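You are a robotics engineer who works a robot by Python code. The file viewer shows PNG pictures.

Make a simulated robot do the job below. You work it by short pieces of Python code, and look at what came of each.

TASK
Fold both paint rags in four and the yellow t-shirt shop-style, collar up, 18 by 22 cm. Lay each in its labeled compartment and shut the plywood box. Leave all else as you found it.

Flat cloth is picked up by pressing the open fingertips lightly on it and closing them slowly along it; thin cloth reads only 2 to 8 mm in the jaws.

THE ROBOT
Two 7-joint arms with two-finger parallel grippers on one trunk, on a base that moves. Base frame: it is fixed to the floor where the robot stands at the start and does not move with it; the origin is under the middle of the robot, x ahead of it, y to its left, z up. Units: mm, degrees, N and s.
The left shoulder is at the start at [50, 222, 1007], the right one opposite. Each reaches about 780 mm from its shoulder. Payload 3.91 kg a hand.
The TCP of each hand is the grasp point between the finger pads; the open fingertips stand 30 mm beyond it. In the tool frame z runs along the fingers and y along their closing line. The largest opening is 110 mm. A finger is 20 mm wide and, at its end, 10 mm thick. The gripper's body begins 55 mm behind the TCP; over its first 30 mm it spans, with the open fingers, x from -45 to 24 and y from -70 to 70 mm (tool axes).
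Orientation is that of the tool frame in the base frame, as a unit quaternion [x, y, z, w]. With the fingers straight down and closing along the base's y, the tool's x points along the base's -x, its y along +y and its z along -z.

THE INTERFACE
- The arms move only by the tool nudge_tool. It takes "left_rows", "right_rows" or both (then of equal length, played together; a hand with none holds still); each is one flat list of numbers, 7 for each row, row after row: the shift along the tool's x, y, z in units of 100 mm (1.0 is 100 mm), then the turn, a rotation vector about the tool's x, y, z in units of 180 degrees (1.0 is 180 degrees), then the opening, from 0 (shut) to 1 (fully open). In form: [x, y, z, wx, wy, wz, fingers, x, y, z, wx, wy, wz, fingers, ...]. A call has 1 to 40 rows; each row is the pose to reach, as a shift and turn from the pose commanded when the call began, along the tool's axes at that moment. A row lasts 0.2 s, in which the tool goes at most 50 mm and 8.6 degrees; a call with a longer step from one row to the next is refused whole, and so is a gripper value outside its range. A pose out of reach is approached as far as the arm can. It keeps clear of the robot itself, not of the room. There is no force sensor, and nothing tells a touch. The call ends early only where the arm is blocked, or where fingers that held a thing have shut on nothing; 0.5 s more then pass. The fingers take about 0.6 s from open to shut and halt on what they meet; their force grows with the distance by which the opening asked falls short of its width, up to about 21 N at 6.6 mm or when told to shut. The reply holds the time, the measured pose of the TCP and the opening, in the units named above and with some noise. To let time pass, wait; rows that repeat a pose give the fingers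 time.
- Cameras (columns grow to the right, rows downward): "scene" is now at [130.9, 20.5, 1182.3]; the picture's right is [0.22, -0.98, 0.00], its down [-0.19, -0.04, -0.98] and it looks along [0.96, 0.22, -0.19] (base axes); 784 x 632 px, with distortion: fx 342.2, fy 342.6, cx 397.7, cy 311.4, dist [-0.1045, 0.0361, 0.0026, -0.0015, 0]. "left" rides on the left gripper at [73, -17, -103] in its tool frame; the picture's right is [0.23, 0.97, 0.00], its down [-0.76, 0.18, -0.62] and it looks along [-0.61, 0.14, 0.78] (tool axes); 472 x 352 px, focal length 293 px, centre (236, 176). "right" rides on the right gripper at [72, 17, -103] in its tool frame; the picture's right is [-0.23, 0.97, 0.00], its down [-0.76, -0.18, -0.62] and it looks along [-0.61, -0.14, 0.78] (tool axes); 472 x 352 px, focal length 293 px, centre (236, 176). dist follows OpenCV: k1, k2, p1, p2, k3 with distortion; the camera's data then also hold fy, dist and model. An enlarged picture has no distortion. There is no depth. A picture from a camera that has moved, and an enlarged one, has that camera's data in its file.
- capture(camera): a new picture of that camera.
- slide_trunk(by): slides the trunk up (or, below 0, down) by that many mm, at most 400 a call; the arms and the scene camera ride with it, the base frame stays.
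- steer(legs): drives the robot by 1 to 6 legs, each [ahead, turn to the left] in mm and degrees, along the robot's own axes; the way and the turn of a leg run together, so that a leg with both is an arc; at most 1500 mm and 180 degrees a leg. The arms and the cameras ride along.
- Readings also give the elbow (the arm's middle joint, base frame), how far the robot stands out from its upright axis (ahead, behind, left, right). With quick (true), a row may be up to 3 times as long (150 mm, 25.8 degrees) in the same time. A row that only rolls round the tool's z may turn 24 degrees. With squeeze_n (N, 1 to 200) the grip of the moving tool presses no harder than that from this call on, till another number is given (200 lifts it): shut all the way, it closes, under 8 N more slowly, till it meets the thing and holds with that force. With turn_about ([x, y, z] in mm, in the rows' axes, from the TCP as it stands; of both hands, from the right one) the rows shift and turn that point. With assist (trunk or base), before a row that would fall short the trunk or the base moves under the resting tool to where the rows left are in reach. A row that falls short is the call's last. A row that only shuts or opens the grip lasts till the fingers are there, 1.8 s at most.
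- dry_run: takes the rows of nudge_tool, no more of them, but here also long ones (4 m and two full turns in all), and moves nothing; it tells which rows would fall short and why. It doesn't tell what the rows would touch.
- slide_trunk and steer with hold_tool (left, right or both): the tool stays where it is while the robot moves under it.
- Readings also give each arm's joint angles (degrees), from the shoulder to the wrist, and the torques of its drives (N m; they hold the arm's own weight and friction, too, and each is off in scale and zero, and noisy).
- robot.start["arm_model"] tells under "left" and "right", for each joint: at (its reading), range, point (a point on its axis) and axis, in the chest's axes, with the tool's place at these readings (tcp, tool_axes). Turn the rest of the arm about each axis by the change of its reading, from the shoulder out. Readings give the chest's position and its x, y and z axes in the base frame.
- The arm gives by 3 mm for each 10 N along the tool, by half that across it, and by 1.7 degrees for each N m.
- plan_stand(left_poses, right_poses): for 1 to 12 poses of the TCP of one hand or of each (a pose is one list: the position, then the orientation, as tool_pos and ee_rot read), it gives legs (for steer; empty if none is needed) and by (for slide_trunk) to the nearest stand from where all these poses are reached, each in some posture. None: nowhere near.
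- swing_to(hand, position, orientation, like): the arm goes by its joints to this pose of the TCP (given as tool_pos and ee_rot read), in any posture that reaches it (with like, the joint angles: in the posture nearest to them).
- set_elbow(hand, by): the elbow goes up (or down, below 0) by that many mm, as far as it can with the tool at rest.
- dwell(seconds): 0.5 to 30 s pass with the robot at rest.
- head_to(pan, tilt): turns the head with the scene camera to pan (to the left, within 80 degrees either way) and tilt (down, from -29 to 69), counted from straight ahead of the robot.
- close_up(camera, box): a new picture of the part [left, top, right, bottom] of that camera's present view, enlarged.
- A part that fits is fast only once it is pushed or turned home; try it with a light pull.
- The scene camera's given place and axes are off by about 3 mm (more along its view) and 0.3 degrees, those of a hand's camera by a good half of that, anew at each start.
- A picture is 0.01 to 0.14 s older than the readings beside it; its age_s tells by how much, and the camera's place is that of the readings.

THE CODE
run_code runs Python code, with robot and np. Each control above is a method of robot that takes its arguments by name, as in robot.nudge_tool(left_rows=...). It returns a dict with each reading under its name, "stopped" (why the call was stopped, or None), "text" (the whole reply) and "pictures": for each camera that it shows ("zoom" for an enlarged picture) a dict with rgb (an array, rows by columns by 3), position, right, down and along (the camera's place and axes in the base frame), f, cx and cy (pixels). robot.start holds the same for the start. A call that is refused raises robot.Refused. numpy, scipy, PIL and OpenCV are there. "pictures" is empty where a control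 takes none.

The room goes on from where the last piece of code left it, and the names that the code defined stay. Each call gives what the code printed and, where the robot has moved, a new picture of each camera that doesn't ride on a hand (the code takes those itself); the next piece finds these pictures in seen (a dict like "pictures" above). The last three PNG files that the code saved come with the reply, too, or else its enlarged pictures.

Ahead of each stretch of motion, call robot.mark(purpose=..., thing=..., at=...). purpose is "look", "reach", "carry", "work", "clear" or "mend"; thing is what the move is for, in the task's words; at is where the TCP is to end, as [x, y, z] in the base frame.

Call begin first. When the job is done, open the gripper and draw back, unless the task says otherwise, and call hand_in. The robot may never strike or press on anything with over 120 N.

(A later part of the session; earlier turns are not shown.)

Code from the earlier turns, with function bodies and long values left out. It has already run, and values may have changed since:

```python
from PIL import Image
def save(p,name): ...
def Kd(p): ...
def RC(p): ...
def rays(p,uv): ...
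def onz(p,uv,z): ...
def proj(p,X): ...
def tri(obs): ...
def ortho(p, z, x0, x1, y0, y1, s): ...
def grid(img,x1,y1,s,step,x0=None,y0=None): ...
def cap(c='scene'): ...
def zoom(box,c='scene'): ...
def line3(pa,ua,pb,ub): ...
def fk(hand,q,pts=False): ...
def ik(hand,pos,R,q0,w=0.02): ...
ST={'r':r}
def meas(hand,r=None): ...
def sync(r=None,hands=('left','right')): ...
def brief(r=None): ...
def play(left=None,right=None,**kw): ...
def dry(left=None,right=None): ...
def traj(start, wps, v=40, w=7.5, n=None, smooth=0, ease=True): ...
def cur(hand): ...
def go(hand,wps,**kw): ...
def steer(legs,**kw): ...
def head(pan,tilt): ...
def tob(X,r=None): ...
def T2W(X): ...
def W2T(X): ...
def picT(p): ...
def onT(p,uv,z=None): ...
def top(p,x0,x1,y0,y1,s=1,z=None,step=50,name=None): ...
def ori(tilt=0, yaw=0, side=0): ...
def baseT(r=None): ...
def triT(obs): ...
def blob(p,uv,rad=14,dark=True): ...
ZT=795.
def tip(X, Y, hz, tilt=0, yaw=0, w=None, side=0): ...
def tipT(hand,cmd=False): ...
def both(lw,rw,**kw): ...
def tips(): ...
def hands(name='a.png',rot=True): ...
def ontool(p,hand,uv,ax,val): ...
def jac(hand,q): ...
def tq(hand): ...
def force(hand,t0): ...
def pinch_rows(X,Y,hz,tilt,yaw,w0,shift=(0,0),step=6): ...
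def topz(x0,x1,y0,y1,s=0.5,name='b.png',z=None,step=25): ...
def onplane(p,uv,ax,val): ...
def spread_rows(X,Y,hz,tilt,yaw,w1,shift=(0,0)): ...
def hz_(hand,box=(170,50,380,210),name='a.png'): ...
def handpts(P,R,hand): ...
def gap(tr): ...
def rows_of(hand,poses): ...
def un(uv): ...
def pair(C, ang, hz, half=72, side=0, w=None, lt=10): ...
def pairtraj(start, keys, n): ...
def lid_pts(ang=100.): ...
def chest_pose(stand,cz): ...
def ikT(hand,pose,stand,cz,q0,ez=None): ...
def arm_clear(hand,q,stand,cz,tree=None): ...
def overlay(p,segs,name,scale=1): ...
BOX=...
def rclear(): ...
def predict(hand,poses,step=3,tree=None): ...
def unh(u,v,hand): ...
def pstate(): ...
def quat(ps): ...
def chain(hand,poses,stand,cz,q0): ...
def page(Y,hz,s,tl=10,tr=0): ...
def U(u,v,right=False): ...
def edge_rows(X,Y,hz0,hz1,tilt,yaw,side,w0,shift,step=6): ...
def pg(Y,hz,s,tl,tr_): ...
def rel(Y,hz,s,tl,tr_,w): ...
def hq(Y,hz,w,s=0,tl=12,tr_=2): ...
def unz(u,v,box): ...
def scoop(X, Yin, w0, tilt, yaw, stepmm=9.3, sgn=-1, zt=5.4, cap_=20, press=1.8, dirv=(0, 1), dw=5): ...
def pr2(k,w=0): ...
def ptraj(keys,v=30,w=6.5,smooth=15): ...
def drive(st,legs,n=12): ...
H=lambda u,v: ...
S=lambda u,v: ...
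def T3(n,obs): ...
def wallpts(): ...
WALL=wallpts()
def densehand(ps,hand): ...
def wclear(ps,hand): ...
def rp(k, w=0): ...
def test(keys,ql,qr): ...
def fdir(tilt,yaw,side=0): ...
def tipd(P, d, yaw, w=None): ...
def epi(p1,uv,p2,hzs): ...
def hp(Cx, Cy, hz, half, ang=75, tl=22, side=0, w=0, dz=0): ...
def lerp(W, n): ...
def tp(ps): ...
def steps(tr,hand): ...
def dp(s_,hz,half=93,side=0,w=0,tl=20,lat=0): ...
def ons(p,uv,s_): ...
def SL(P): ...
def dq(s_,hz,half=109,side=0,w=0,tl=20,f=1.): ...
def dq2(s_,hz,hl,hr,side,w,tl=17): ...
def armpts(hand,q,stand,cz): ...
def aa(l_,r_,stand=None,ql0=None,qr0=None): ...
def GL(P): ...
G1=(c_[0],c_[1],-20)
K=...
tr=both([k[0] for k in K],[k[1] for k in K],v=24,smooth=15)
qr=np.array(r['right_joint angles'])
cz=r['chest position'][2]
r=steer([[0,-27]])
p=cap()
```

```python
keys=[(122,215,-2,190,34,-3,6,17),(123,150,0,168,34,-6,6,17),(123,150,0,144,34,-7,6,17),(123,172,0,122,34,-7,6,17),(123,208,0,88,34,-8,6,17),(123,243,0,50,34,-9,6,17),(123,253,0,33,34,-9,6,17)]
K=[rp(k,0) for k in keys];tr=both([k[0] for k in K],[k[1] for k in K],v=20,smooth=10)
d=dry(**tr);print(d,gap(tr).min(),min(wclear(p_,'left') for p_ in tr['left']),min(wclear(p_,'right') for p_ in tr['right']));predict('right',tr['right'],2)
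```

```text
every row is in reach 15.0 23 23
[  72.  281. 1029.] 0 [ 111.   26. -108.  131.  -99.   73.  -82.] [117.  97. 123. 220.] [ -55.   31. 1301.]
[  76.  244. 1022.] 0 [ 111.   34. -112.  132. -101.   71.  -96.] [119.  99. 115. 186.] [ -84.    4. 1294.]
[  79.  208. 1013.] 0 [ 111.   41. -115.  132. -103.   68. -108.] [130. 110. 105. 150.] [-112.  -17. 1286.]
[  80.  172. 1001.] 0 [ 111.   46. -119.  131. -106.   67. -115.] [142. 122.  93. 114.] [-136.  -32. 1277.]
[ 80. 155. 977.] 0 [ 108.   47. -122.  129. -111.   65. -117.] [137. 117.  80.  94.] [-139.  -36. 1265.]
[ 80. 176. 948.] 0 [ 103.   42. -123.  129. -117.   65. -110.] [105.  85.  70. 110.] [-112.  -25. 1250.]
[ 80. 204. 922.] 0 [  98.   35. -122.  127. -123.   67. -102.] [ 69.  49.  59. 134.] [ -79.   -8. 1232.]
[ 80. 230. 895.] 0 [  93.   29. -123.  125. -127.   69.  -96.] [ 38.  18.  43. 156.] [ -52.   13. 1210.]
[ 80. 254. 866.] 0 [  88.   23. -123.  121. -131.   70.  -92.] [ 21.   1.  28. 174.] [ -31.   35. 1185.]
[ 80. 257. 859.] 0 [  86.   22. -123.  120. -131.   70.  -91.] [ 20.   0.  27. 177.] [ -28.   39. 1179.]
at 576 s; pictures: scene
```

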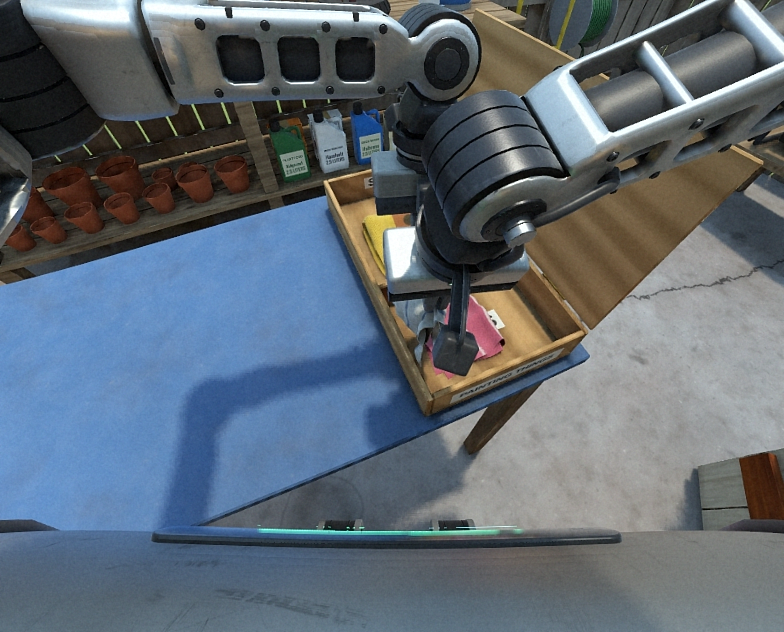

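```python
def rq(k,w=0):
    Cx,Cy,ang,hz,half,sl,sr,lt,rt=k
    return rp((Cx,Cy,ang,hz,half,sl,lt,rt),w)[0],rp((Cx,Cy,ang,hz,half,sr,lt,rt),w)[1]
for sr,rt in ((4,17),(10,17),(10,21),(14,19)):
    keys=[(122,215,-2,190,34,-3,0,6,17),(123,150,0,168,34,-6,-2,6,17),(123,150,0,144,34,-7,-2,6,17),(123,172,0,122,34,-7,sr*.3,6,rt),(123,208,0,88,34,-6,sr*.7,6,rt),(123,243,0,50,34,-4,sr,6,rt),(123,253,0,33,34,-4,sr,6,rt)]
    K=[rq(k,0) for k in keys];tr=both([k[0] for k in K],[k[1] for k in K],v=20,smooth=10)
    print(sr,rt,gap(tr).min(),min(wclear(p_,'left') for p_ in tr['left']),min(wclear(p_,'right') for p_ in tr['right']));predict('right',tr['right'][6:],4)
```

```text
4 17 15.0 28 34
[  80.  172. 1002.] 0 [ 110.   49. -118.  130. -104.   64. -118.] [148. 128.  90. 110.] [-147.  -38. 1272.]
[ 80. 171. 949.] 0 [ 103.   49. -122.  128. -113.   58. -117.] [127. 107.  66.  97.] [-141.  -40. 1243.]
[ 80. 224. 895.] 0 [  91.   39. -121.  125. -125.   57. -104.] [ 64.  44.  50. 138.] [ -93.  -18. 1203.]
[ 80. 251. 860.] 0 [  84.   33. -121.  121. -131.   57.  -98.] [ 34.  14.  38. 158.] [ -71.   -0. 1173.]
10 17 15.0 28 31
[  80.  173. 1002.] 0 [ 110.   49. -118.  130. -104.   64. -118.] [148. 128.  90. 111.] [-147.  -37. 1272.]
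[ 80. 170. 950.] 0 [ 103.   50. -121.  127. -111.   56. -119.] [132. 112.  64.  94.] [-147.  -43. 1242.]
[ 80. 221. 895.] 0 [  91.   43. -120.  124. -122.   51. -108.] [ 79.  59.  53. 131.] [-110.  -28. 1201.]
[ 80. 248. 859.] 0 [  84.   38. -120.  121. -129.   50. -102.] [ 51.  31.  46. 150.] [ -90.  -13. 1170.]
10 21 15.0 28 25
[  80.  173. 1002.] 0 [ 110.   49. -118.  130. -104.   64. -118.] [148. 128.  90. 111.] [-147.  -37. 1272.]
[ 79. 170. 950.] 0 [ 102.   52. -122.  130. -118.   55. -115.] [138. 118.  70.  94.] [-157.  -47. 1237.]
[ 78. 221. 895.] 0 [  89.   45. -120.  127. -130.   51. -103.] [ 85.  65.  60. 131.] [-119.  -32. 1193.]
[ 78. 248. 859.] 0 [  81.   39. -119.  123. -138.   51.  -98.] [ 59.  39.  53. 150.] [ -99.  -18. 1161.]
14 19 16.0 28 24
[ 80. 166. 999.] 0 [ 110.   50. -119.  130. -104.   64. -119.] [150. 130.  87. 104.] [-152.  -39. 1270.]
[ 79. 177. 941.] 0 [ 100.   51. -121.  128. -115.   53. -116.] [131. 111.  65.  98.] [-151.  -45. 1232.]
[ 79. 231. 882.] 0 [  86.   44. -120.  124. -127.   46. -106.] [ 82.  62.  56. 130.] [-119.  -31. 1184.]
[ 79. 246. 859.] 0 [  82.   41. -119.  121. -132.   45. -103.] [ 67.  47.  52. 140.] [-107.  -23. 1164.]
at 576 s; pictures: none, as the robot has not moved
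```

```python
keys=[(122,215,-2,190,34,-3,0,6,17),(123,152,0,170,34,-6,-1,6,17),(123,150,0,145,34,-7,0,6,17)]
K=[rq(k,0) for k in keys];tr=both([k[0] for k in K],[k[1] for k in K],v=24,smooth=12);assert 'every row' in dry(**tr)
robot.mark(purpose='carry',thing='white paint rag',at=rq((123,253,0,33,34,-4,12,6,18))[1][0].round().tolist())
play(**tr);tips();print(rclear());a,b=hands('b.png')
keys=[(123,172,0,122,34,-7,4,6,18),(123,208,0,88,34,-6,9,6,18),(123,243,0,50,34,-4,12,6,18),(123,253,0,34,34,-4,12,6,18)]
K=[rq(k,0) for k in keys];tr=both([k[0] for k in K],[k[1] for k in K],v=17,smooth=10);print(dry(**tr));predict('right',tr['right'],3)
```

```text
t 577.9 l [156.8 150.6 145.6] d [-0.2  0.6 -0.4] w 2.4 | r [ 89.  149.6 147.7] d [ 0.  -0.4 -0.2] w 3.7
(array([146., 126.,  68.,  84.]), array([-157.,  -45., 1251.]))
every row is in reach
[ 80. 155. 966.] 0 [ 105.   53. -120.  128. -109.   59. -122.] [147. 127.  67.  84.] [-161.  -47. 1247.]
[ 80. 185. 933.] 0 [  98.   50. -120.  127. -115.   53. -116.] [122. 102.  62. 104.] [-144.  -43. 1225.]
[ 80. 216. 900.] 0 [  90.   45. -120.  125. -122.   49. -110.] [ 92.  72.  56. 125.] [-123.  -34. 1200.]
[ 80. 244. 865.] 0 [  83.   41. -119.  122. -129.   48. -104.] [ 63.  43.  51. 143.] [-103.  -21. 1170.]
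[ 80. 247. 860.] 0 [  82.   40. -119.  121. -130.   48. -103.] [ 60.  40.  50. 145.] [-100.  -19. 1166.]
at 579 s; pictures: scene, b.png
```

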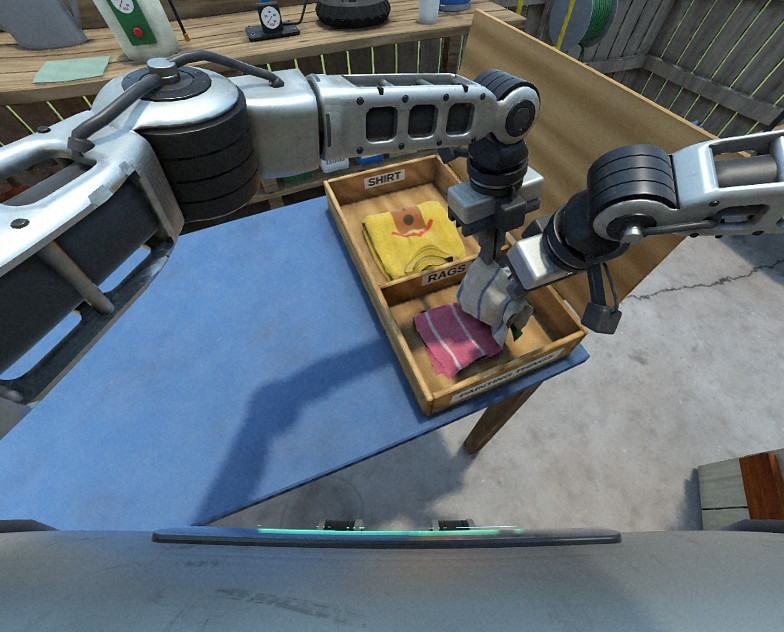

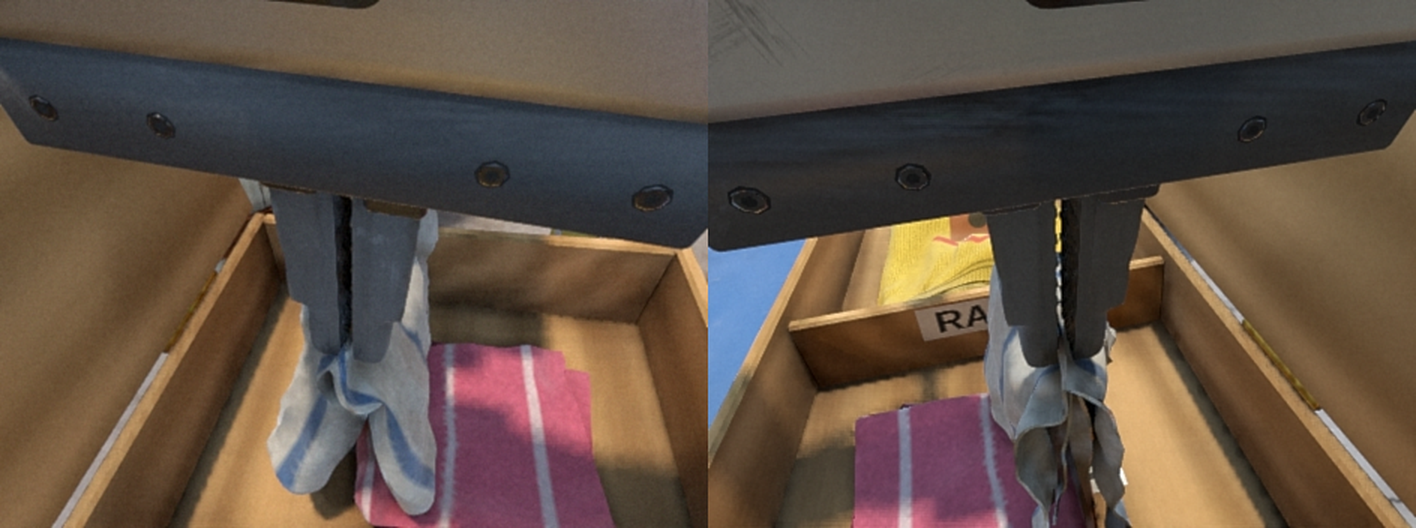

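```python
keys=[(123,153,0,132,34,-7,1,6,17),(123,178,0,122,34,-7,4,6,18),(123,206,0,102,34,-6,8,6,18),(123,232,0,72,34,-5,11,6,18),(123,249,0,44,34,-4,12,6,18),(123,253,0,35,34,-4,12,6,18)]
K=[rq(k,0) for k in keys];tr=both([k[0] for k in K],[k[1] for k in K],v=15,smooth=6);assert 'every row' in dry(**tr)
play(**tr);tips();print(rclear());a,b=hands('b.png')
zr=hz_('right',(60,20,340,230),'a.png');zl=hz_('left',(160,20,440,230),'c.png')
```

```text
t 582.0 l [157.4 253.4  35.6] d [ 0.4  0.4 -0.4] w 2.4 | r [ 89.2 253.1  38.1] d [0.2 0.1 0.1] w 3.7
(array([ 55.,  35.,  48., 149.]), array([ -94.,  -16., 1169.]))
at 582 s; pictures: scene, b.png, a.png, c.png
```

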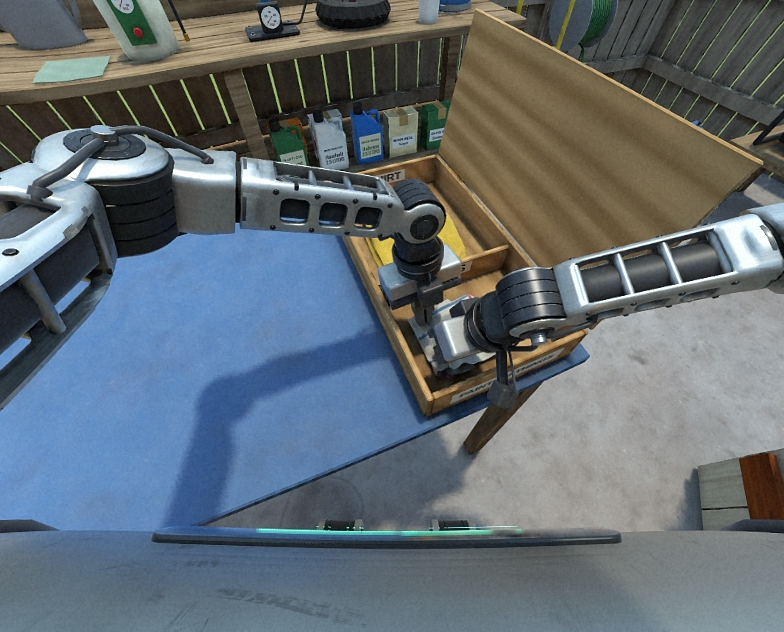

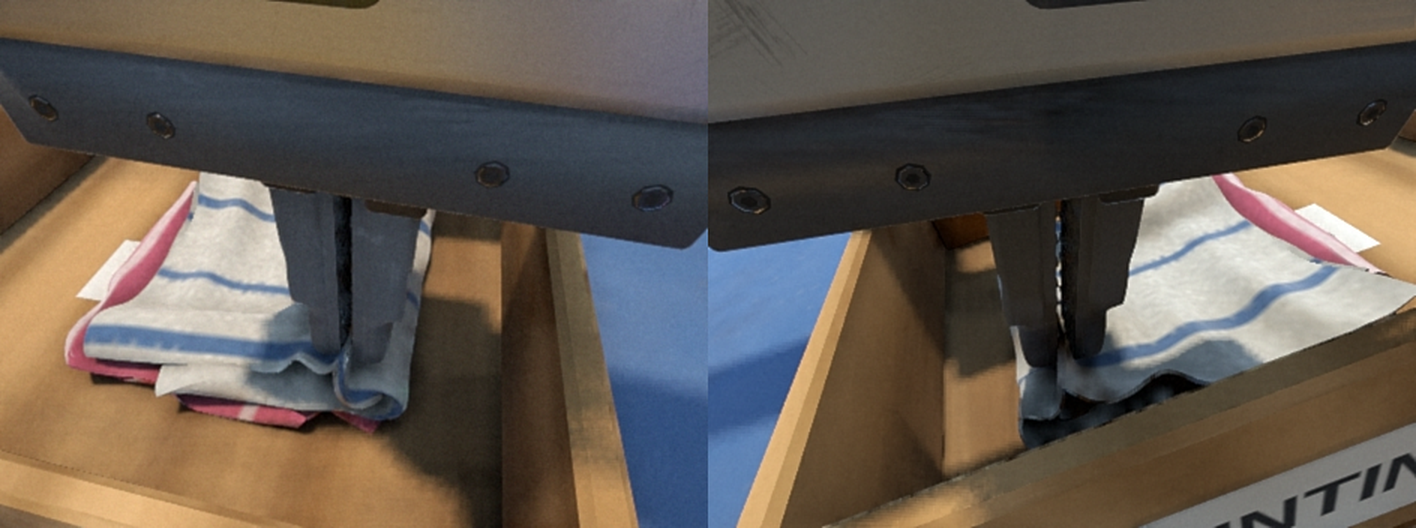

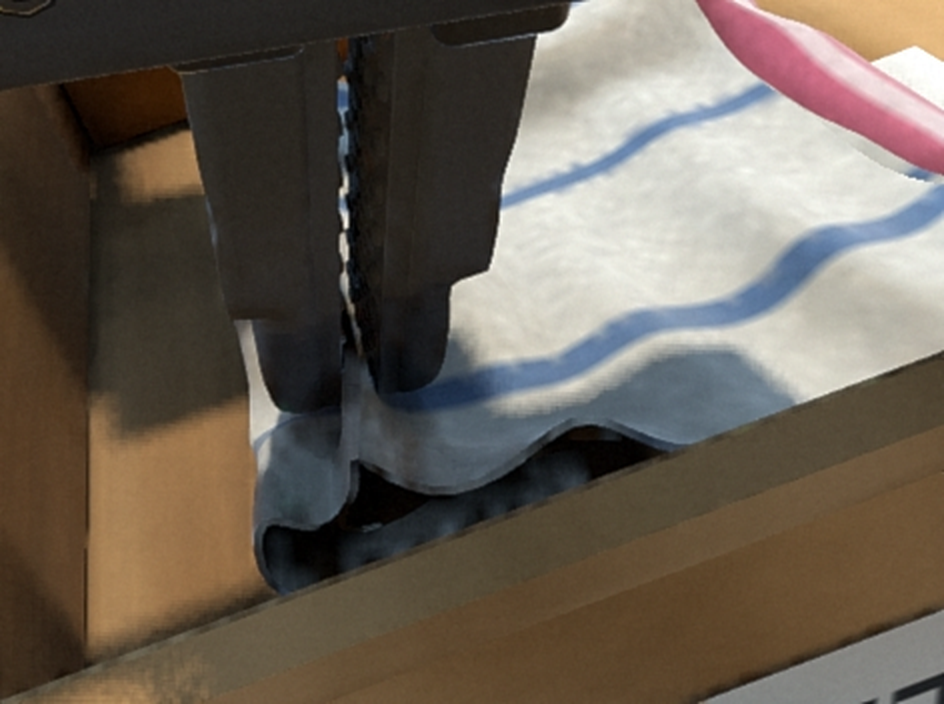

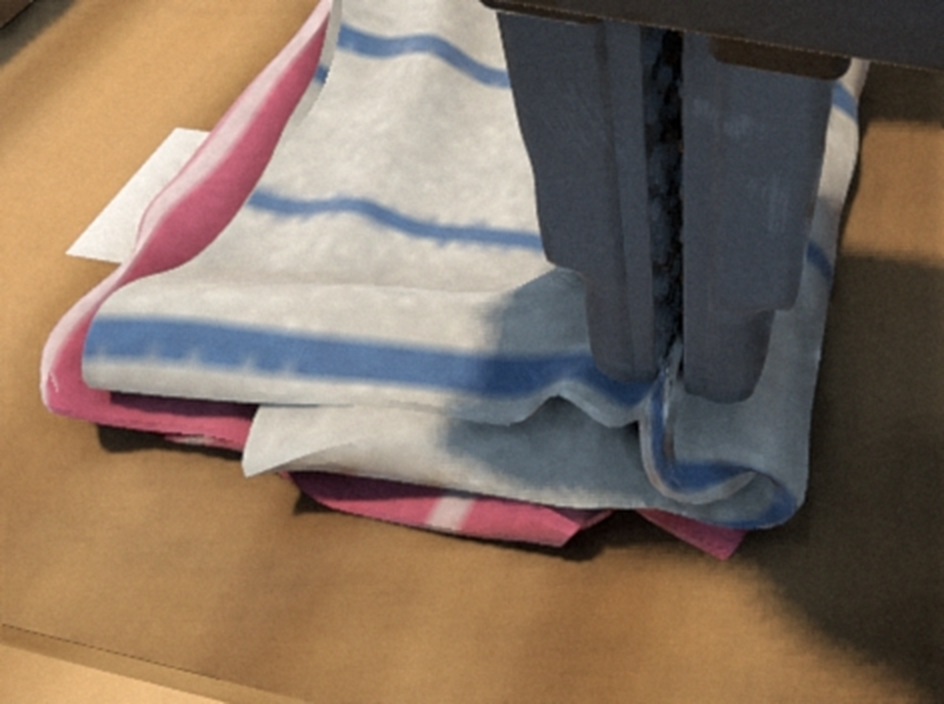

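```python
for z_ in (20,28,36): print(z_,onplane(zl,[H(84,385),H(245,475),H(805,505),H(45,400),H(725,557),H(565,545),H(330,10),H(145,225)],2,ZT+z_)[:,:2].round().tolist())
print(onplane(b,[U(1410,290,True),U(1215,178,True),U(1380,270,True)],2,ZT+32).round())
z2=zoom((395,275,545,395));Image.fromarray(np.asarray(z2['rgb']).astype(np.uint8)).save('a.png')
zr=hz_('right',(0,110,170,240),'b.png')
```

```text
20 [[175.0, 149.0], [185.0, 186.0], [172.0, 274.0], [179.0, 144.0], [182.0, 264.0], [185.0, 240.0], [64.0, 138.0], [139.0, 136.0]]
28 [[179.0, 156.0], [188.0, 192.0], [176.0, 274.0], [183.0, 152.0], [186.0, 264.0], [189.0, 242.0], [74.0, 146.0], [145.0, 144.0]]
36 [[183.0, 164.0], [192.0, 197.0], [180.0, 274.0], [186.0, 160.0], [189.0, 265.0], [192.0, 244.0], [84.0, 154.0], [151.0, 153.0]]
[[ 61. 148.  32.]
 [162. 157.  32.]
 [ 72. 148.  32.]]
at 582 s; pictures: a.png, b.png
```

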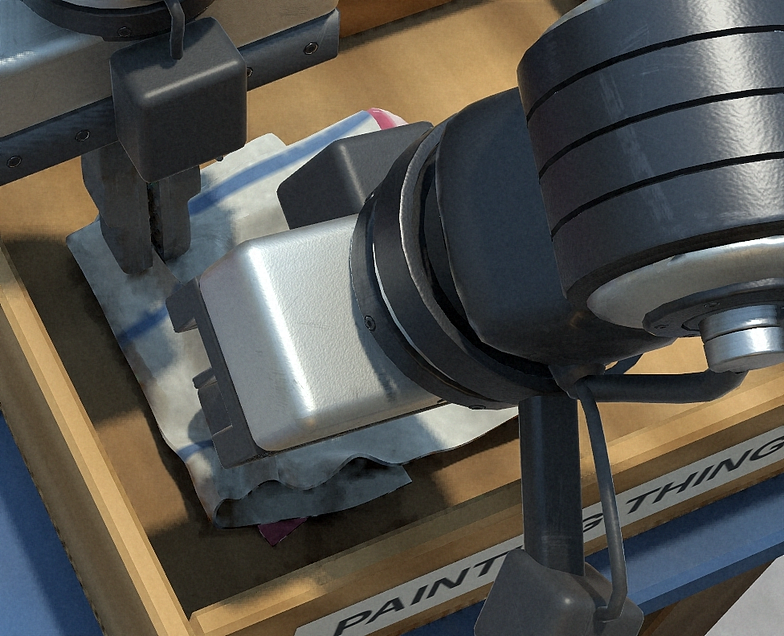

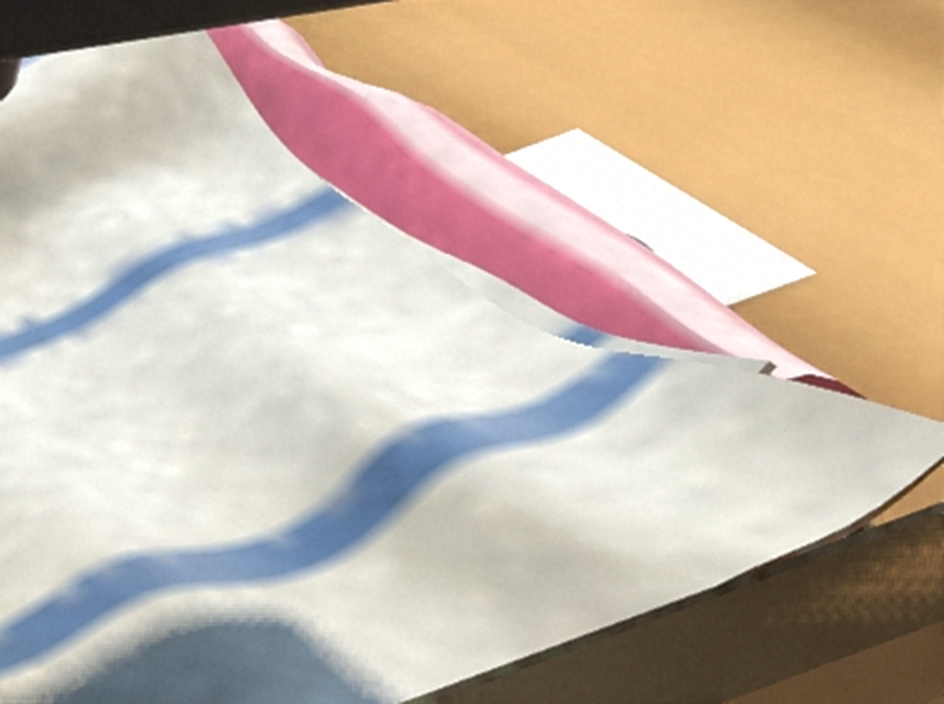

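```python
keys=[(123,259,0,44,34,2,14,6,18),(123,270,0,45,34,9,17,6,18),(123,277,0,38,34,13,19,6,18)]
K=[rq(k,0) for k in keys];tr=both([k[0] for k in K],[k[1] for k in K],v=8,w=4,smooth=4);assert 'every row' in dry(**tr)
l_,r_=rq((123,277,0,40,34,13,19,6,18),24)
print(gap(tr).min(),min(wclear(p_,'left') for p_ in tr['left']),min(wclear(p_,'right') for p_ in tr['right']),wclear(l_,'left'),wclear(r_,'right'));predict('right',tr['right'],3)
print('wall in L cam',onplane(a,[U(556,300),U(583,450)],2,ZT+75).round(),'R cam',onplane(b,[U(868,240,True),U(760,520,True)],2,ZT+75).round())
```

```text
17.0 15 16 4 7
[ 80. 249. 864.] 0 [  83.   40. -120.  121. -130.   47. -103.] [ 60.  40.  50. 146.] [ -99.  -19. 1170.]
[ 80. 262. 869.] 0 [  83.   40. -119.  122. -128.   43. -103.] [ 62.  42.  51. 151.] [-102.  -20. 1168.]
[ 80. 268. 863.] 0 [  81.   40. -118.  121. -128.   42. -103.] [ 61.  41.  50. 153.] [-101.  -19. 1162.]
wall in L cam [[165. 307.  75.]
 [202. 309.  75.]] R cam [[135. 309.  75.]
 [ 32. 315.  75.]]
at 582 s; pictures: scene
```

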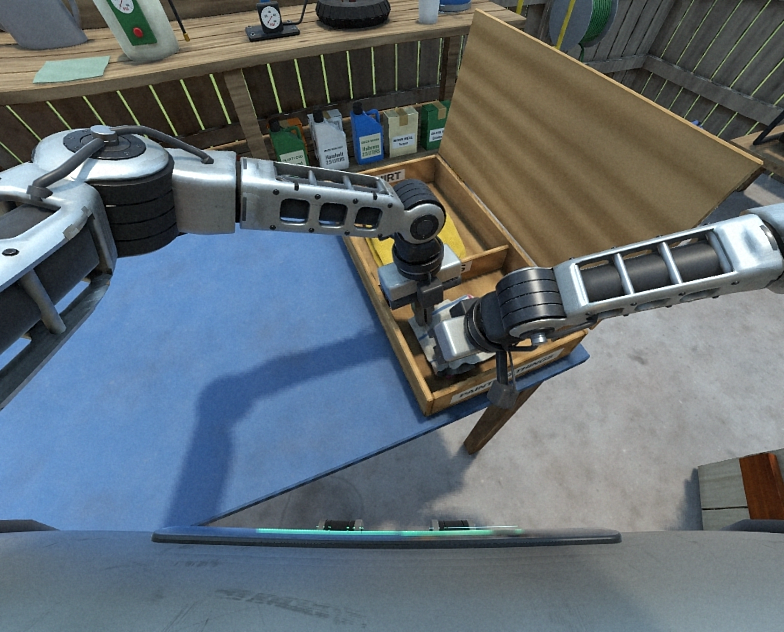

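```python
robot.mark(purpose='work',thing='white paint rag',at=K[-1][1][0].round().tolist())
play(**tr);tips();print(rclear());a,b=hands('b.png')
zl=hz_('left',(160,20,440,230),'c.png')
z2=zoom((385,275,535,395));Image.fromarray(np.asarray(z2['rgb']).astype(np.uint8)).save('a.png')
```

```text
t 583.6 l [156.9 277.   39.4] d [-0.1 -0.   0.3] w 2.4 | r [ 89.2 277.1  41.4] d [0.2 0.1 0.3] w 3.7
(array([ 57.,  37.,  49., 156.]), array([ -98.,  -17., 1161.]))
at 584 s; pictures: scene, b.png, c.png, a.png
```

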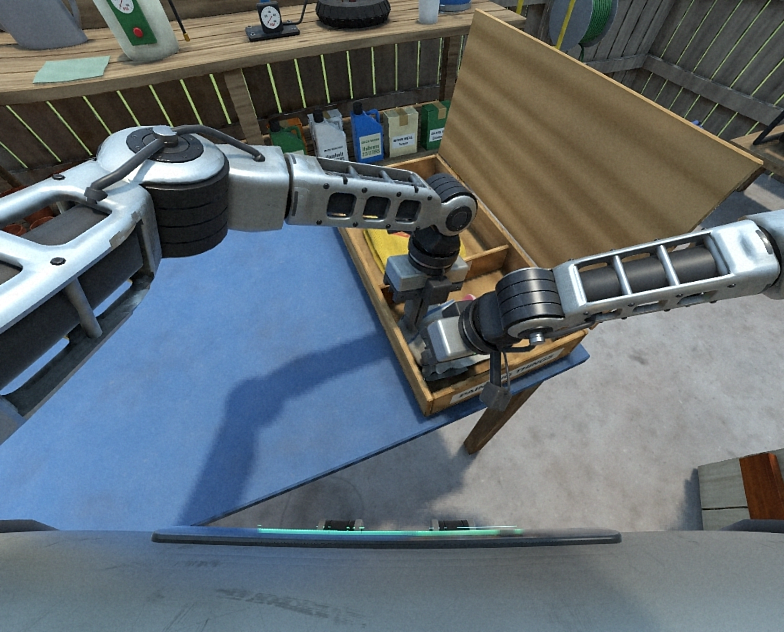

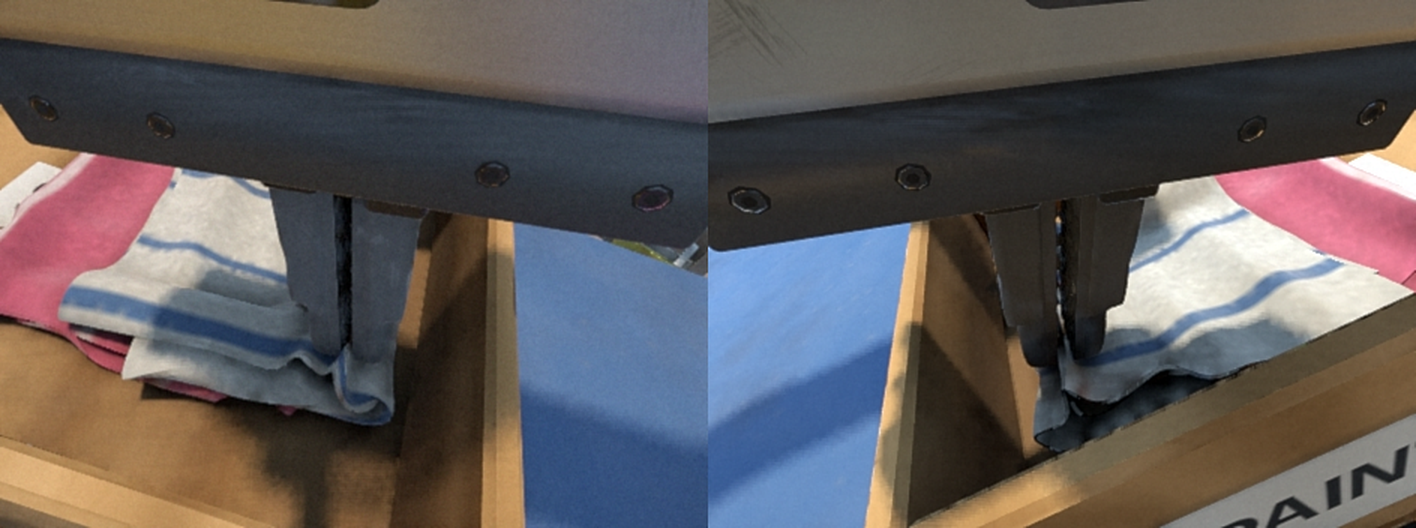

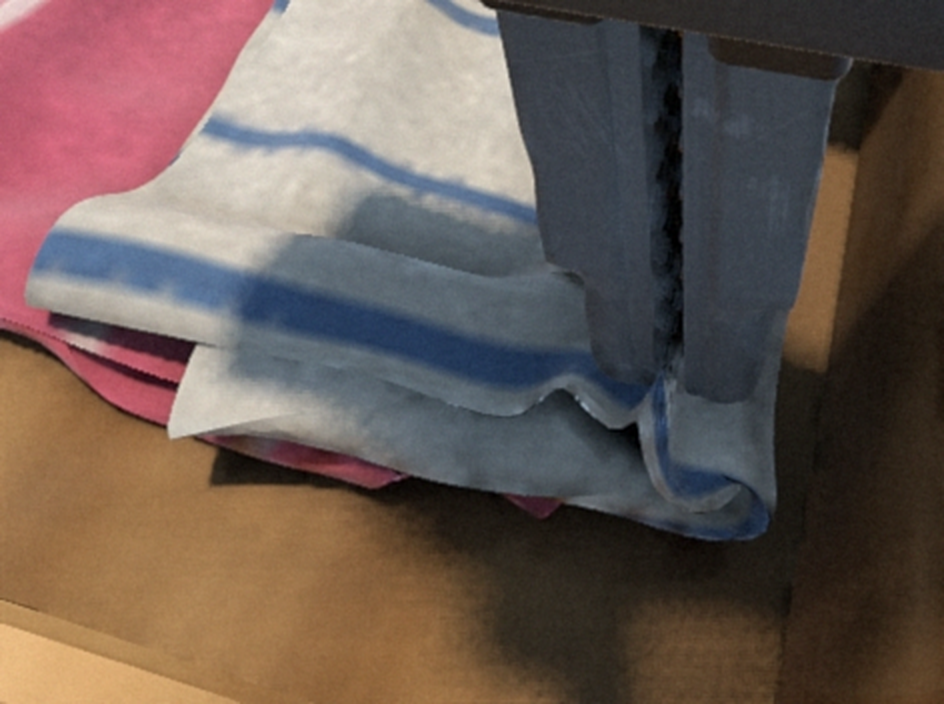

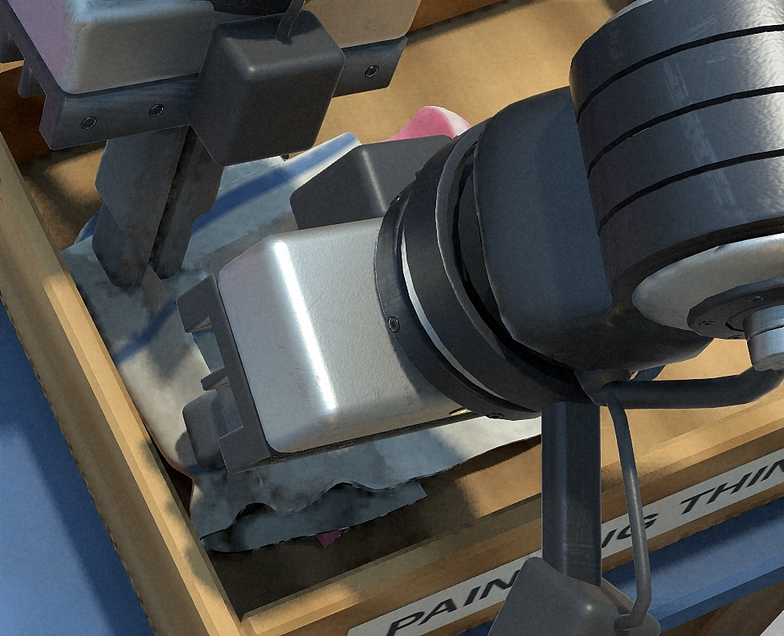

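```python
print(onplane(zl,[H(27,303),H(170,437),H(770,525)],2,ZT+28).round())
seq=[((123,276,0,38,34,13,19,6,18),15),((123,274,0,40,34,13,19,6,18),23),((123,272,0,46,34,13,19,6,18),25),((123,268,0,58,34,13,19,6,18),26),((123,264,0,76,36,12,19,6,18),28),((123,262,0,100,40,10,18,6,18),30),((122,262,0,128,46,7,17,6,18),32),((121,264,0,150,52,4,16,6,18),32),((120,265,0,160,55,2,16,6,18),32)]
K=[rq(k,w_) for k,w_ in seq];tr=dict(left=[k[0] for k in K],right=[k[1] for k in K]);assert 'every row' in dry(**tr)
print([wclear(p_,'left') for p_ in tr['left']],[wclear(p_,'right') for p_ in tr['right']]);predict('right',tr['right'],3)
robot.mark(purpose='clear',thing='white paint rag',at=K[-1][1][0].round().tolist())
play(**tr);tips();print(rclear());a,b=hands('b.png')
zl=hz_('left',(130,0,410,210),'c.png');zr=hz_('right',(60,0,340,210),'a.png')
```

```text
[[180. 184.  28.]
 [191. 213.  28.]
 [175. 297.  28.]]
[9, 8, 8, 12, 17, 34, 58, 78, 87] [10, 10, 10, 14, 19, 37, 63, 78, 85]
[ 80. 267. 863.] 0 [  81.   40. -118.  121. -128.   42. -103.] [ 62.  42.  51. 152.] [-103.  -20. 1162.]
[ 80. 259. 883.] 0 [  85.   42. -118.  123. -124.   42. -106.] [ 72.  52.  53. 147.] [-110.  -26. 1177.]
[ 67. 254. 953.] 0 [  95.   47. -115.  132. -114.   50. -107.] [104.  84.  71. 158.] [-128.  -37. 1218.]
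[ 56. 257. 985.] 0 [ 100.   48. -112.  136. -109.   54. -106.] [118.  98.  86. 169.] [-134.  -38. 1237.]
t 586.0 l [174.8 265.5 161.2] d [-0.2  0.5  0.1] w 30.6 | r [ 64.6 265.4 162.7] d [-0.4  0.4 -0.4] w 32.6
(array([114.,  94.,  85., 172.]), array([-128.,  -35., 1241.]))
at 586 s; pictures: scene, b.png, c.png, a.png
```

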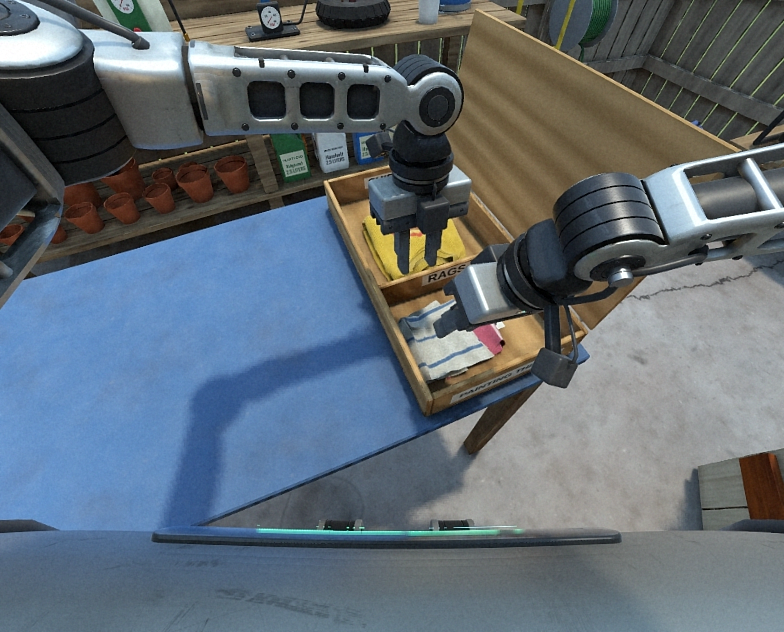

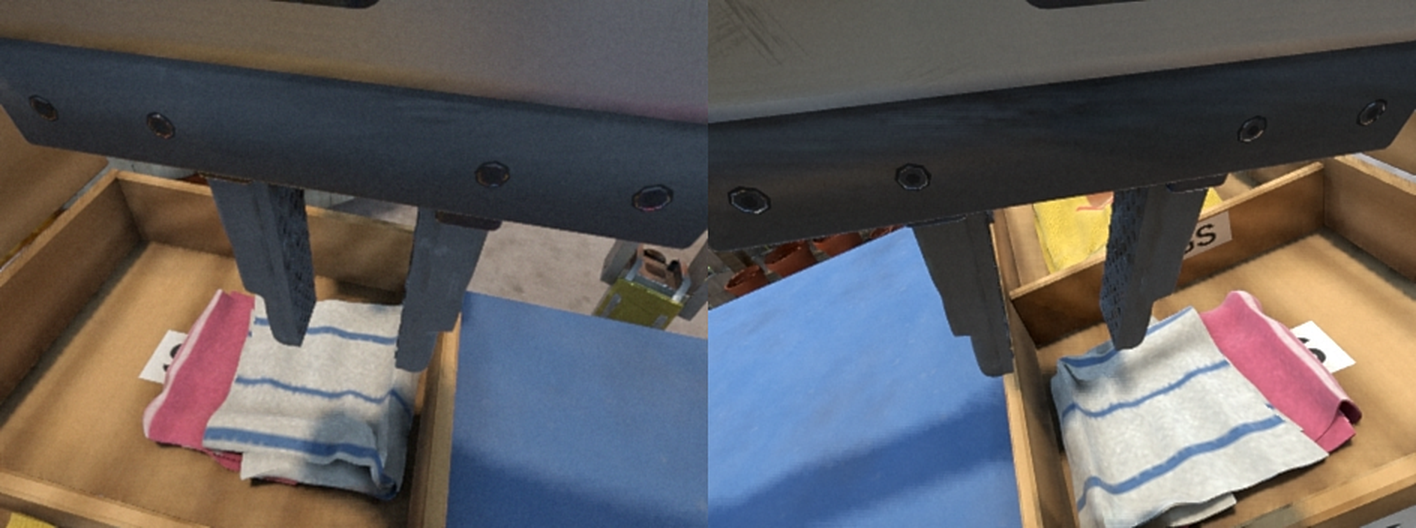

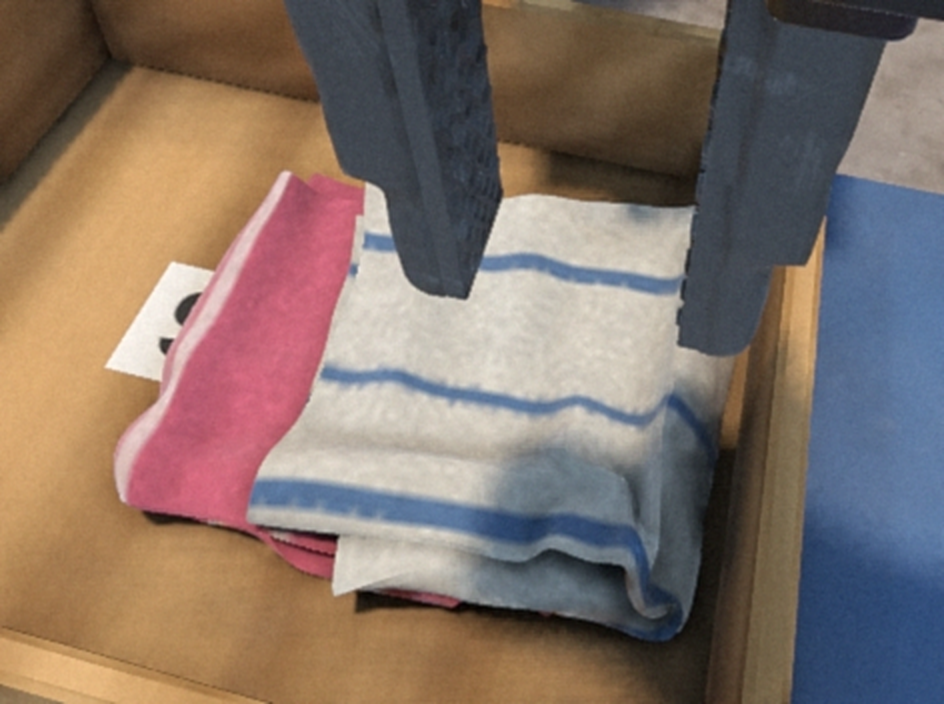

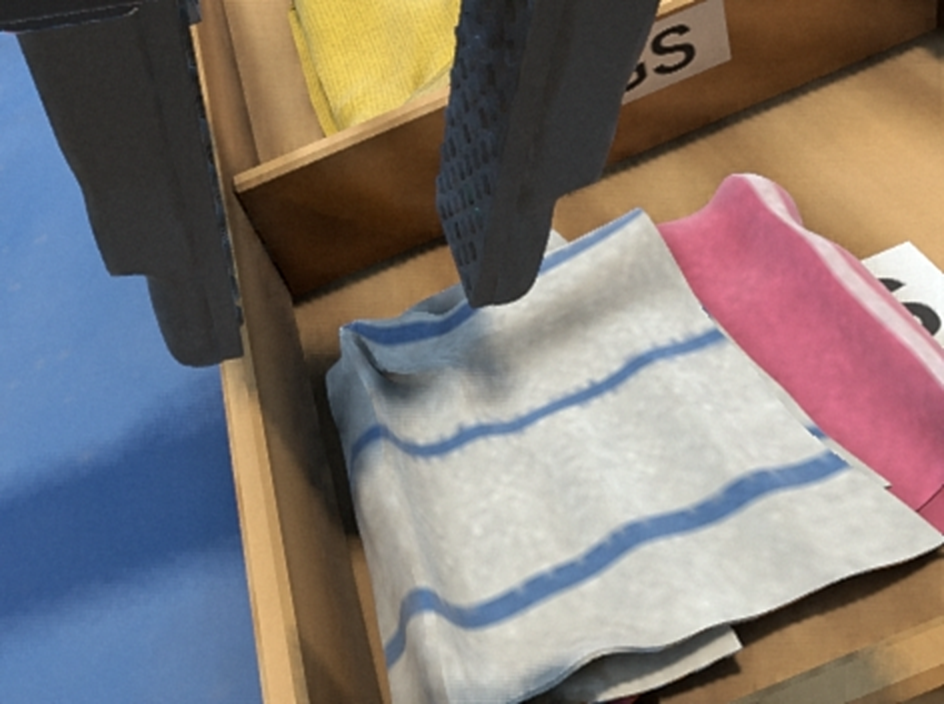

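```python
for nm,a_,b_ in [('top far corner/stripe',(250,495),(640,212)),('stripe2 end',(322,371),(722,336)),('stripe1 end',(364,240),(842,460)),('ridge s2',(668,398),(378,432)),('ridge far',(635,540),(347,327)),('near top corner',(366,184),(944,542)),('bottom far corner',(333,594),(553,231)),('pink far fold',(125,460),(745,178)),('mid s2',(480,402),(560,405))]:
    X,e=triT([(zl,H(*a_)),(zr,H(*b_))]);print(nm,X-[0,0,ZT],e)
z2=zoom((385,275,535,395));Image.fromarray(np.asarray(z2['rgb']).astype(np.uint8)).save('a.png')
```

```text
top far corner/stripe [176.  184.6  33. ] [0.6, 0.6]
stripe2 end [131.9 183.   18.7] [0.5, 0.5]
stripe1 end [ 84.3 177.2  19.6] [0.3, 0.3]
ridge s2 [128.1 284.4  44.1] [0.5, 0.5]
ridge far [167.6 283.5  45.5] [1.3, 1.3]
near top corner [ 59.4 168.2  16.3] [0.8, 0.8]
bottom far corner [191.1 211.4  24.7] [0.4, 0.4]
pink far fold [174.6 148.8  30.3] [1.3, 1.3]
mid s2 [130.5 233.1  20.6] [1.9, 1.9]
at 586 s; pictures: a.png
```

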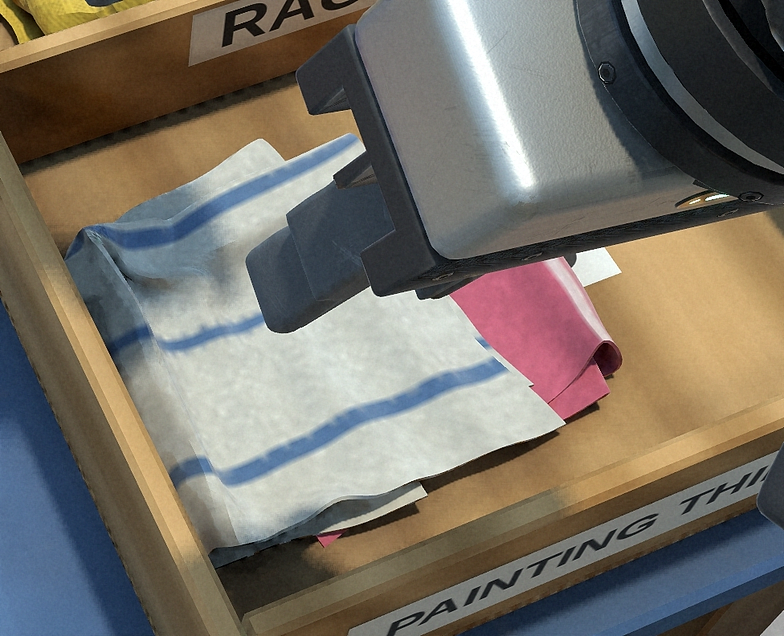

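```python
r=ST['r'];cz=r['chest position'][2];ql0=np.array(r['left_joint angles']);qr0=np.array(r['right_joint angles']);print(ql0,qr0)
def test2(keys,st_,ez=None):
    ql,qr=ql0.copy(),qr0.copy()
    for k,w_ in keys:
        l_,r_=rq(k,w_);ql,el=ikT('left',l_,st_,cz,ql);qr,er=ikT('right',r_,st_,cz,qr)
        print(k[1],k[3],round(el),ql.round()[[1,3]],round(er),qr.round(),*arm_clear('right',qr,st_,cz),'wall',wclear(l_,'left'),wclear(r_,'right'),'gap',gap(dict(left=[l_],right=[r_])))
for legs,rt in (([(0,0)],18),([(0,0)],26),([(0,-9)],18),([(0,-9)],24)):
    st_=drive(baseT(),legs)[-1];print(st_.round(),rt)
    test2([((123,280,0,26,34,14,16,6,18),20),((123,220,0,130,34,0,0,6,rt),0),((123,118,0,140,34,-20,-15,6,rt),0),((123,170,0,100,34,-22,-20,6,rt),0),((123,225,0,45,34,-25,-22,6,rt),0),((123,245,0,42,34,-25,-22,6,rt),30)],st_)
```

```text
[  93.7    6.5 -101.5   78.5  101.9  -81.5  -87.4] [ 100.8   46.3 -113.5  135.8 -109.1   52.9 -105.5]
[-214.  459.  -22.] 18
280 26 0 [-6. 61.] 0 [  79.   37. -118.  120. -132.   45. -100.] [ 51.  31.  47. 160.] [ -92.  -11. 1153.] wall 3 4 gap [17.]
220 130 0 [-3. 69.] 0 [  98.   41. -115.  130. -116.   65. -106.] [ 88.  68.  69. 148.] [-103.  -22. 1234.] wall 87 80 gap [17.]
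118 140 0 [-8. 59.] 0 [ 104.   49. -122.  129. -120.   72. -117.] [131. 111.  72.  63.] [-142.  -40. 1250.] wall 92 85 gap [18.]
170 100 0 [ 3. 76.] 0 [  96.   33. -122.  127. -128.   80. -102.] [ 56.  36.  54. 108.] [ -69.   -1. 1223.] wall 66 61 gap [17.]
225 45 0 [14. 87.] 0 [  85.   19. -123.  120. -133.   84.  -93.] [ 24.   4.  31. 160.] [ -19.   52. 1173.] wall 21 19 gap [17.]
245 42 0 [18. 90.] 0 [  84.   15. -122.  118. -132.   86.  -91.] [ 33.  13.  40. 180.] [  -8.   68. 1166.] wall 4 7 gap [17.]
[-214.  459.  -22.] 26
280 26 0 [-6. 61.] 0 [  79.   37. -118.  120. -132.   45. -100.] [ 51.  31.  47. 160.] [ -92.  -11. 1153.] wall 3 4 gap [17.]
220 130 0 [-3. 69.] 0 [  96.   44. -116.  136. -130.   65.  -99.] [ 93.  73.  74. 147.] [-116.  -31. 1222.] wall 87 80 gap [31.]
118 140 0 [-8. 59.] 0 [ 102.   53. -122.  134. -133.   70. -113.] [145. 125.  81.  62.] [-163.  -49. 1238.] wall 92 85 gap [31.]
170 100 0 [ 3. 76.] 0 [  92.   37. -122.  132. -141.   81.  -99.] [ 59.  39.  56. 107.] [ -85.  -13. 1207.] wall 66 61 gap [30.]
225 45 0 [14. 87.] 0 [  81.   22. -123.  124. -146.   88.  -90.] [ 18.  -2.  25. 159.] [ -32.   40. 1154.] wall 21 13 gap [30.]
245 42 0 [18. 90.] 0 [  79.   18. -122.  122. -145.   90.  -89.] [ 24.   4.  31. 179.] [ -21.   57. 1145.] wall 4 7 gap [30.]
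[-214.  459.  -31.] 18
280 26 0 [ 7. 74.] 0 [  81.   26. -118.  113. -124.   43. -108.] [ 77.  57.  70. 160.] [-116.    4. 1155.] wall 3 4 gap [17.]
220 130 0 [10. 81.] 0 [  99.   29. -115.  123. -112.   61. -111.] [112.  92.  89. 148.] [-125.   -5. 1243.] wall 87 80 gap [17.]
118 140 0 [ 5. 73.] 0 [ 105.   35. -121.  121. -116.   67. -120.] [150. 130.  85.  63.] [-156.  -19. 1264.] wall 92 85 gap [18.]
170 100 0 [16. 87.] 0 [  98.   21. -122.  120. -124.   74. -106.] [ 86.  66.  81. 108.] [ -94.   17. 1236.] wall 66 61 gap [17.]
225 45 0 [26. 96.] 0 [  88.    8. -124.  113. -129.   79.  -97.] [ 54.  34.  61. 160.] [ -47.   66. 1187.] wall 21 19 gap [17.]
245 42 0 [ 30. 100.] 0 [  87.    5. -123.  112. -129.   80.  -95.] [ 59.  39.  66. 180.] [ -38.   81. 1179.] wall 4 7 gap [17.]
[-214.  459.  -31.] 24
280 26 0 [ 7. 74.] 0 [  81.   26. -118.  113. -124.   43. -108.] [ 77.  57.  70. 160.] [-116.    4. 1155.] wall 3 4 gap [17.]
220 130 0 [10. 81.] 0 [  98.   32. -115.  127. -122.   61. -105.] [117.  97.  93. 147.] [-135.  -13. 1235.] wall 87 80 gap [27.]
118 140 0 [ 5. 73.] 0 [ 104.   38. -122.  125. -125.   65. -116.] [159. 139.  91.  62.] [-171.  -27. 1257.] wall 92 85 gap [27.]
170 100 0 [16. 87.] 0 [  96.   24. -122.  124. -134.   75. -103.] [ 87.  67.  81. 107.] [-105.    7. 1226.] wall 66 61 gap [27.]
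225 45 0 [26. 96.] 0 [  86.   11. -124.  117. -139.   81.  -94.] [ 49.  29.  56. 159.] [ -57.   56. 1174.] wall 21 15 gap [27.]
245 42 0 [ 30. 100.] 0 [  84.    8. -123.  115. -138.   83.  -93.] [ 52.  32.  59. 179.] [ -47.   71. 1166.] wall 4 7 gap [27.]
at 586 s; pictures: none, as the robot has not moved
```

```python
keys=[((123,268,0,120,44,8,16,6,18),28),((123,274,0,75,35,11,15,6,18),26),((123,280,0,50,34,12,14,6,18),26)]
K=[rq(k,w_) for k,w_ in keys];tr=both([k[0] for k in K],[k[1] for k in K],v=22,smooth=10);assert 'every row' in dry(**tr)
l_,r_=rq((123,280,0,25,34,12,14,6,18),26)
print(gap(tr).min(),[wclear(p_,'left') for p_ in tr['left']+[l_]],[wclear(p_,'right') for p_ in tr['right']+[r_]]);predict('right',tr['right']+[r_],3)
```

```text
17.0 [78, 61, 43, 25, 9, 3, 2, 1] [78, 66, 47, 28, 10, 4, 1, 2]
[ 59. 258. 976.] 0 [ 100.   47. -114.  135. -111.   52. -105.] [112.  92.  82. 168.] [-129.  -36. 1236.]
[ 75. 264. 921.] 0 [  91.   41. -117.  128. -121.   49. -102.] [ 74.  54.  57. 165.] [-104.  -24. 1202.]
[ 80. 273. 876.] 0 [  84.   37. -118.  123. -129.   49.  -99.] [ 47.  27.  46. 169.] [ -85.  -10. 1172.]
[ 80. 273. 851.] 0 [  80.   36. -119.  120. -133.   47.  -98.] [ 43.  23.  45. 165.] [ -84.   -6. 1156.]
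at 586 s; pictures: scene
```

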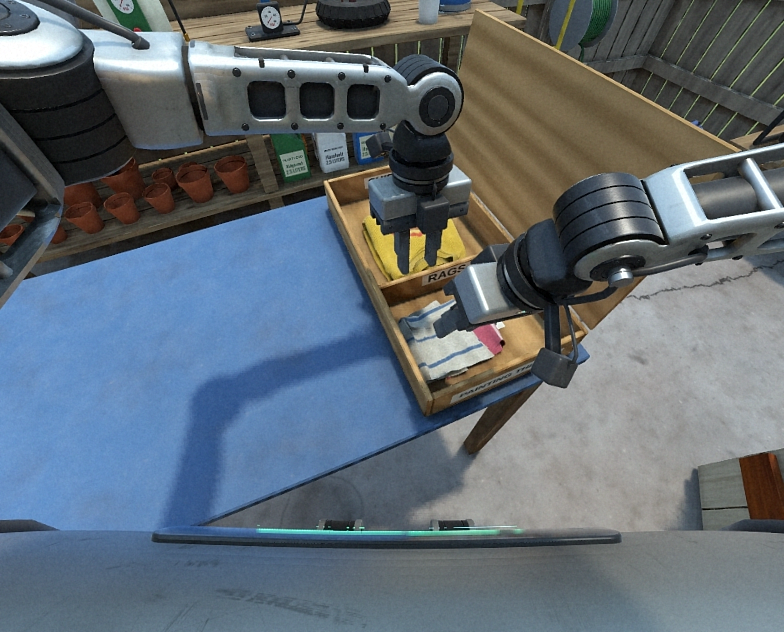

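```python
print('floor line',onplane(zr,[H(297,302),H(350,545)],2,ZT+12).round(1),onplane(zl,[H(708,680),H(722,470)],2,ZT+12).round(1))
print('top inner edge',onplane(zr,[H(240,340),H(297,680)],2,ZT+75).round(1),onplane(zl,[H(770,680),H(800,280)],2,ZT+75).round(1))
W_=WALL.data;print(np.unique(W_[:,1].round())[-12:],W_[:,2].max()-ZT)
print('ridge near',onplane(zr,[H(420,595)],2,ZT+42).round(1),triT([(zr,H(420,595)),(z2,(200,460))]))
```

```text
floor line [[221.3 305.   12. ]
 [120.5 306.7  12. ]] [[184.3 307.3  12. ]
 [129.2 303.8  12. ]]
top inner edge [[150.4 310.2  75. ]
 [ 56.6 310.   75. ]] [[198.8 312.3  75. ]
 [103.2 311.1  75. ]]
[282. 286. 290. 294. 298. 302. 304. 306. 310. 311. 314. 318.] 75.0
ridge near [[ 81.6 286.6  42. ]] (array([ 85.2, 288.4, 827.9]), [1.4, 1.4])
at 586 s; pictures: none, as the robot has not moved
```

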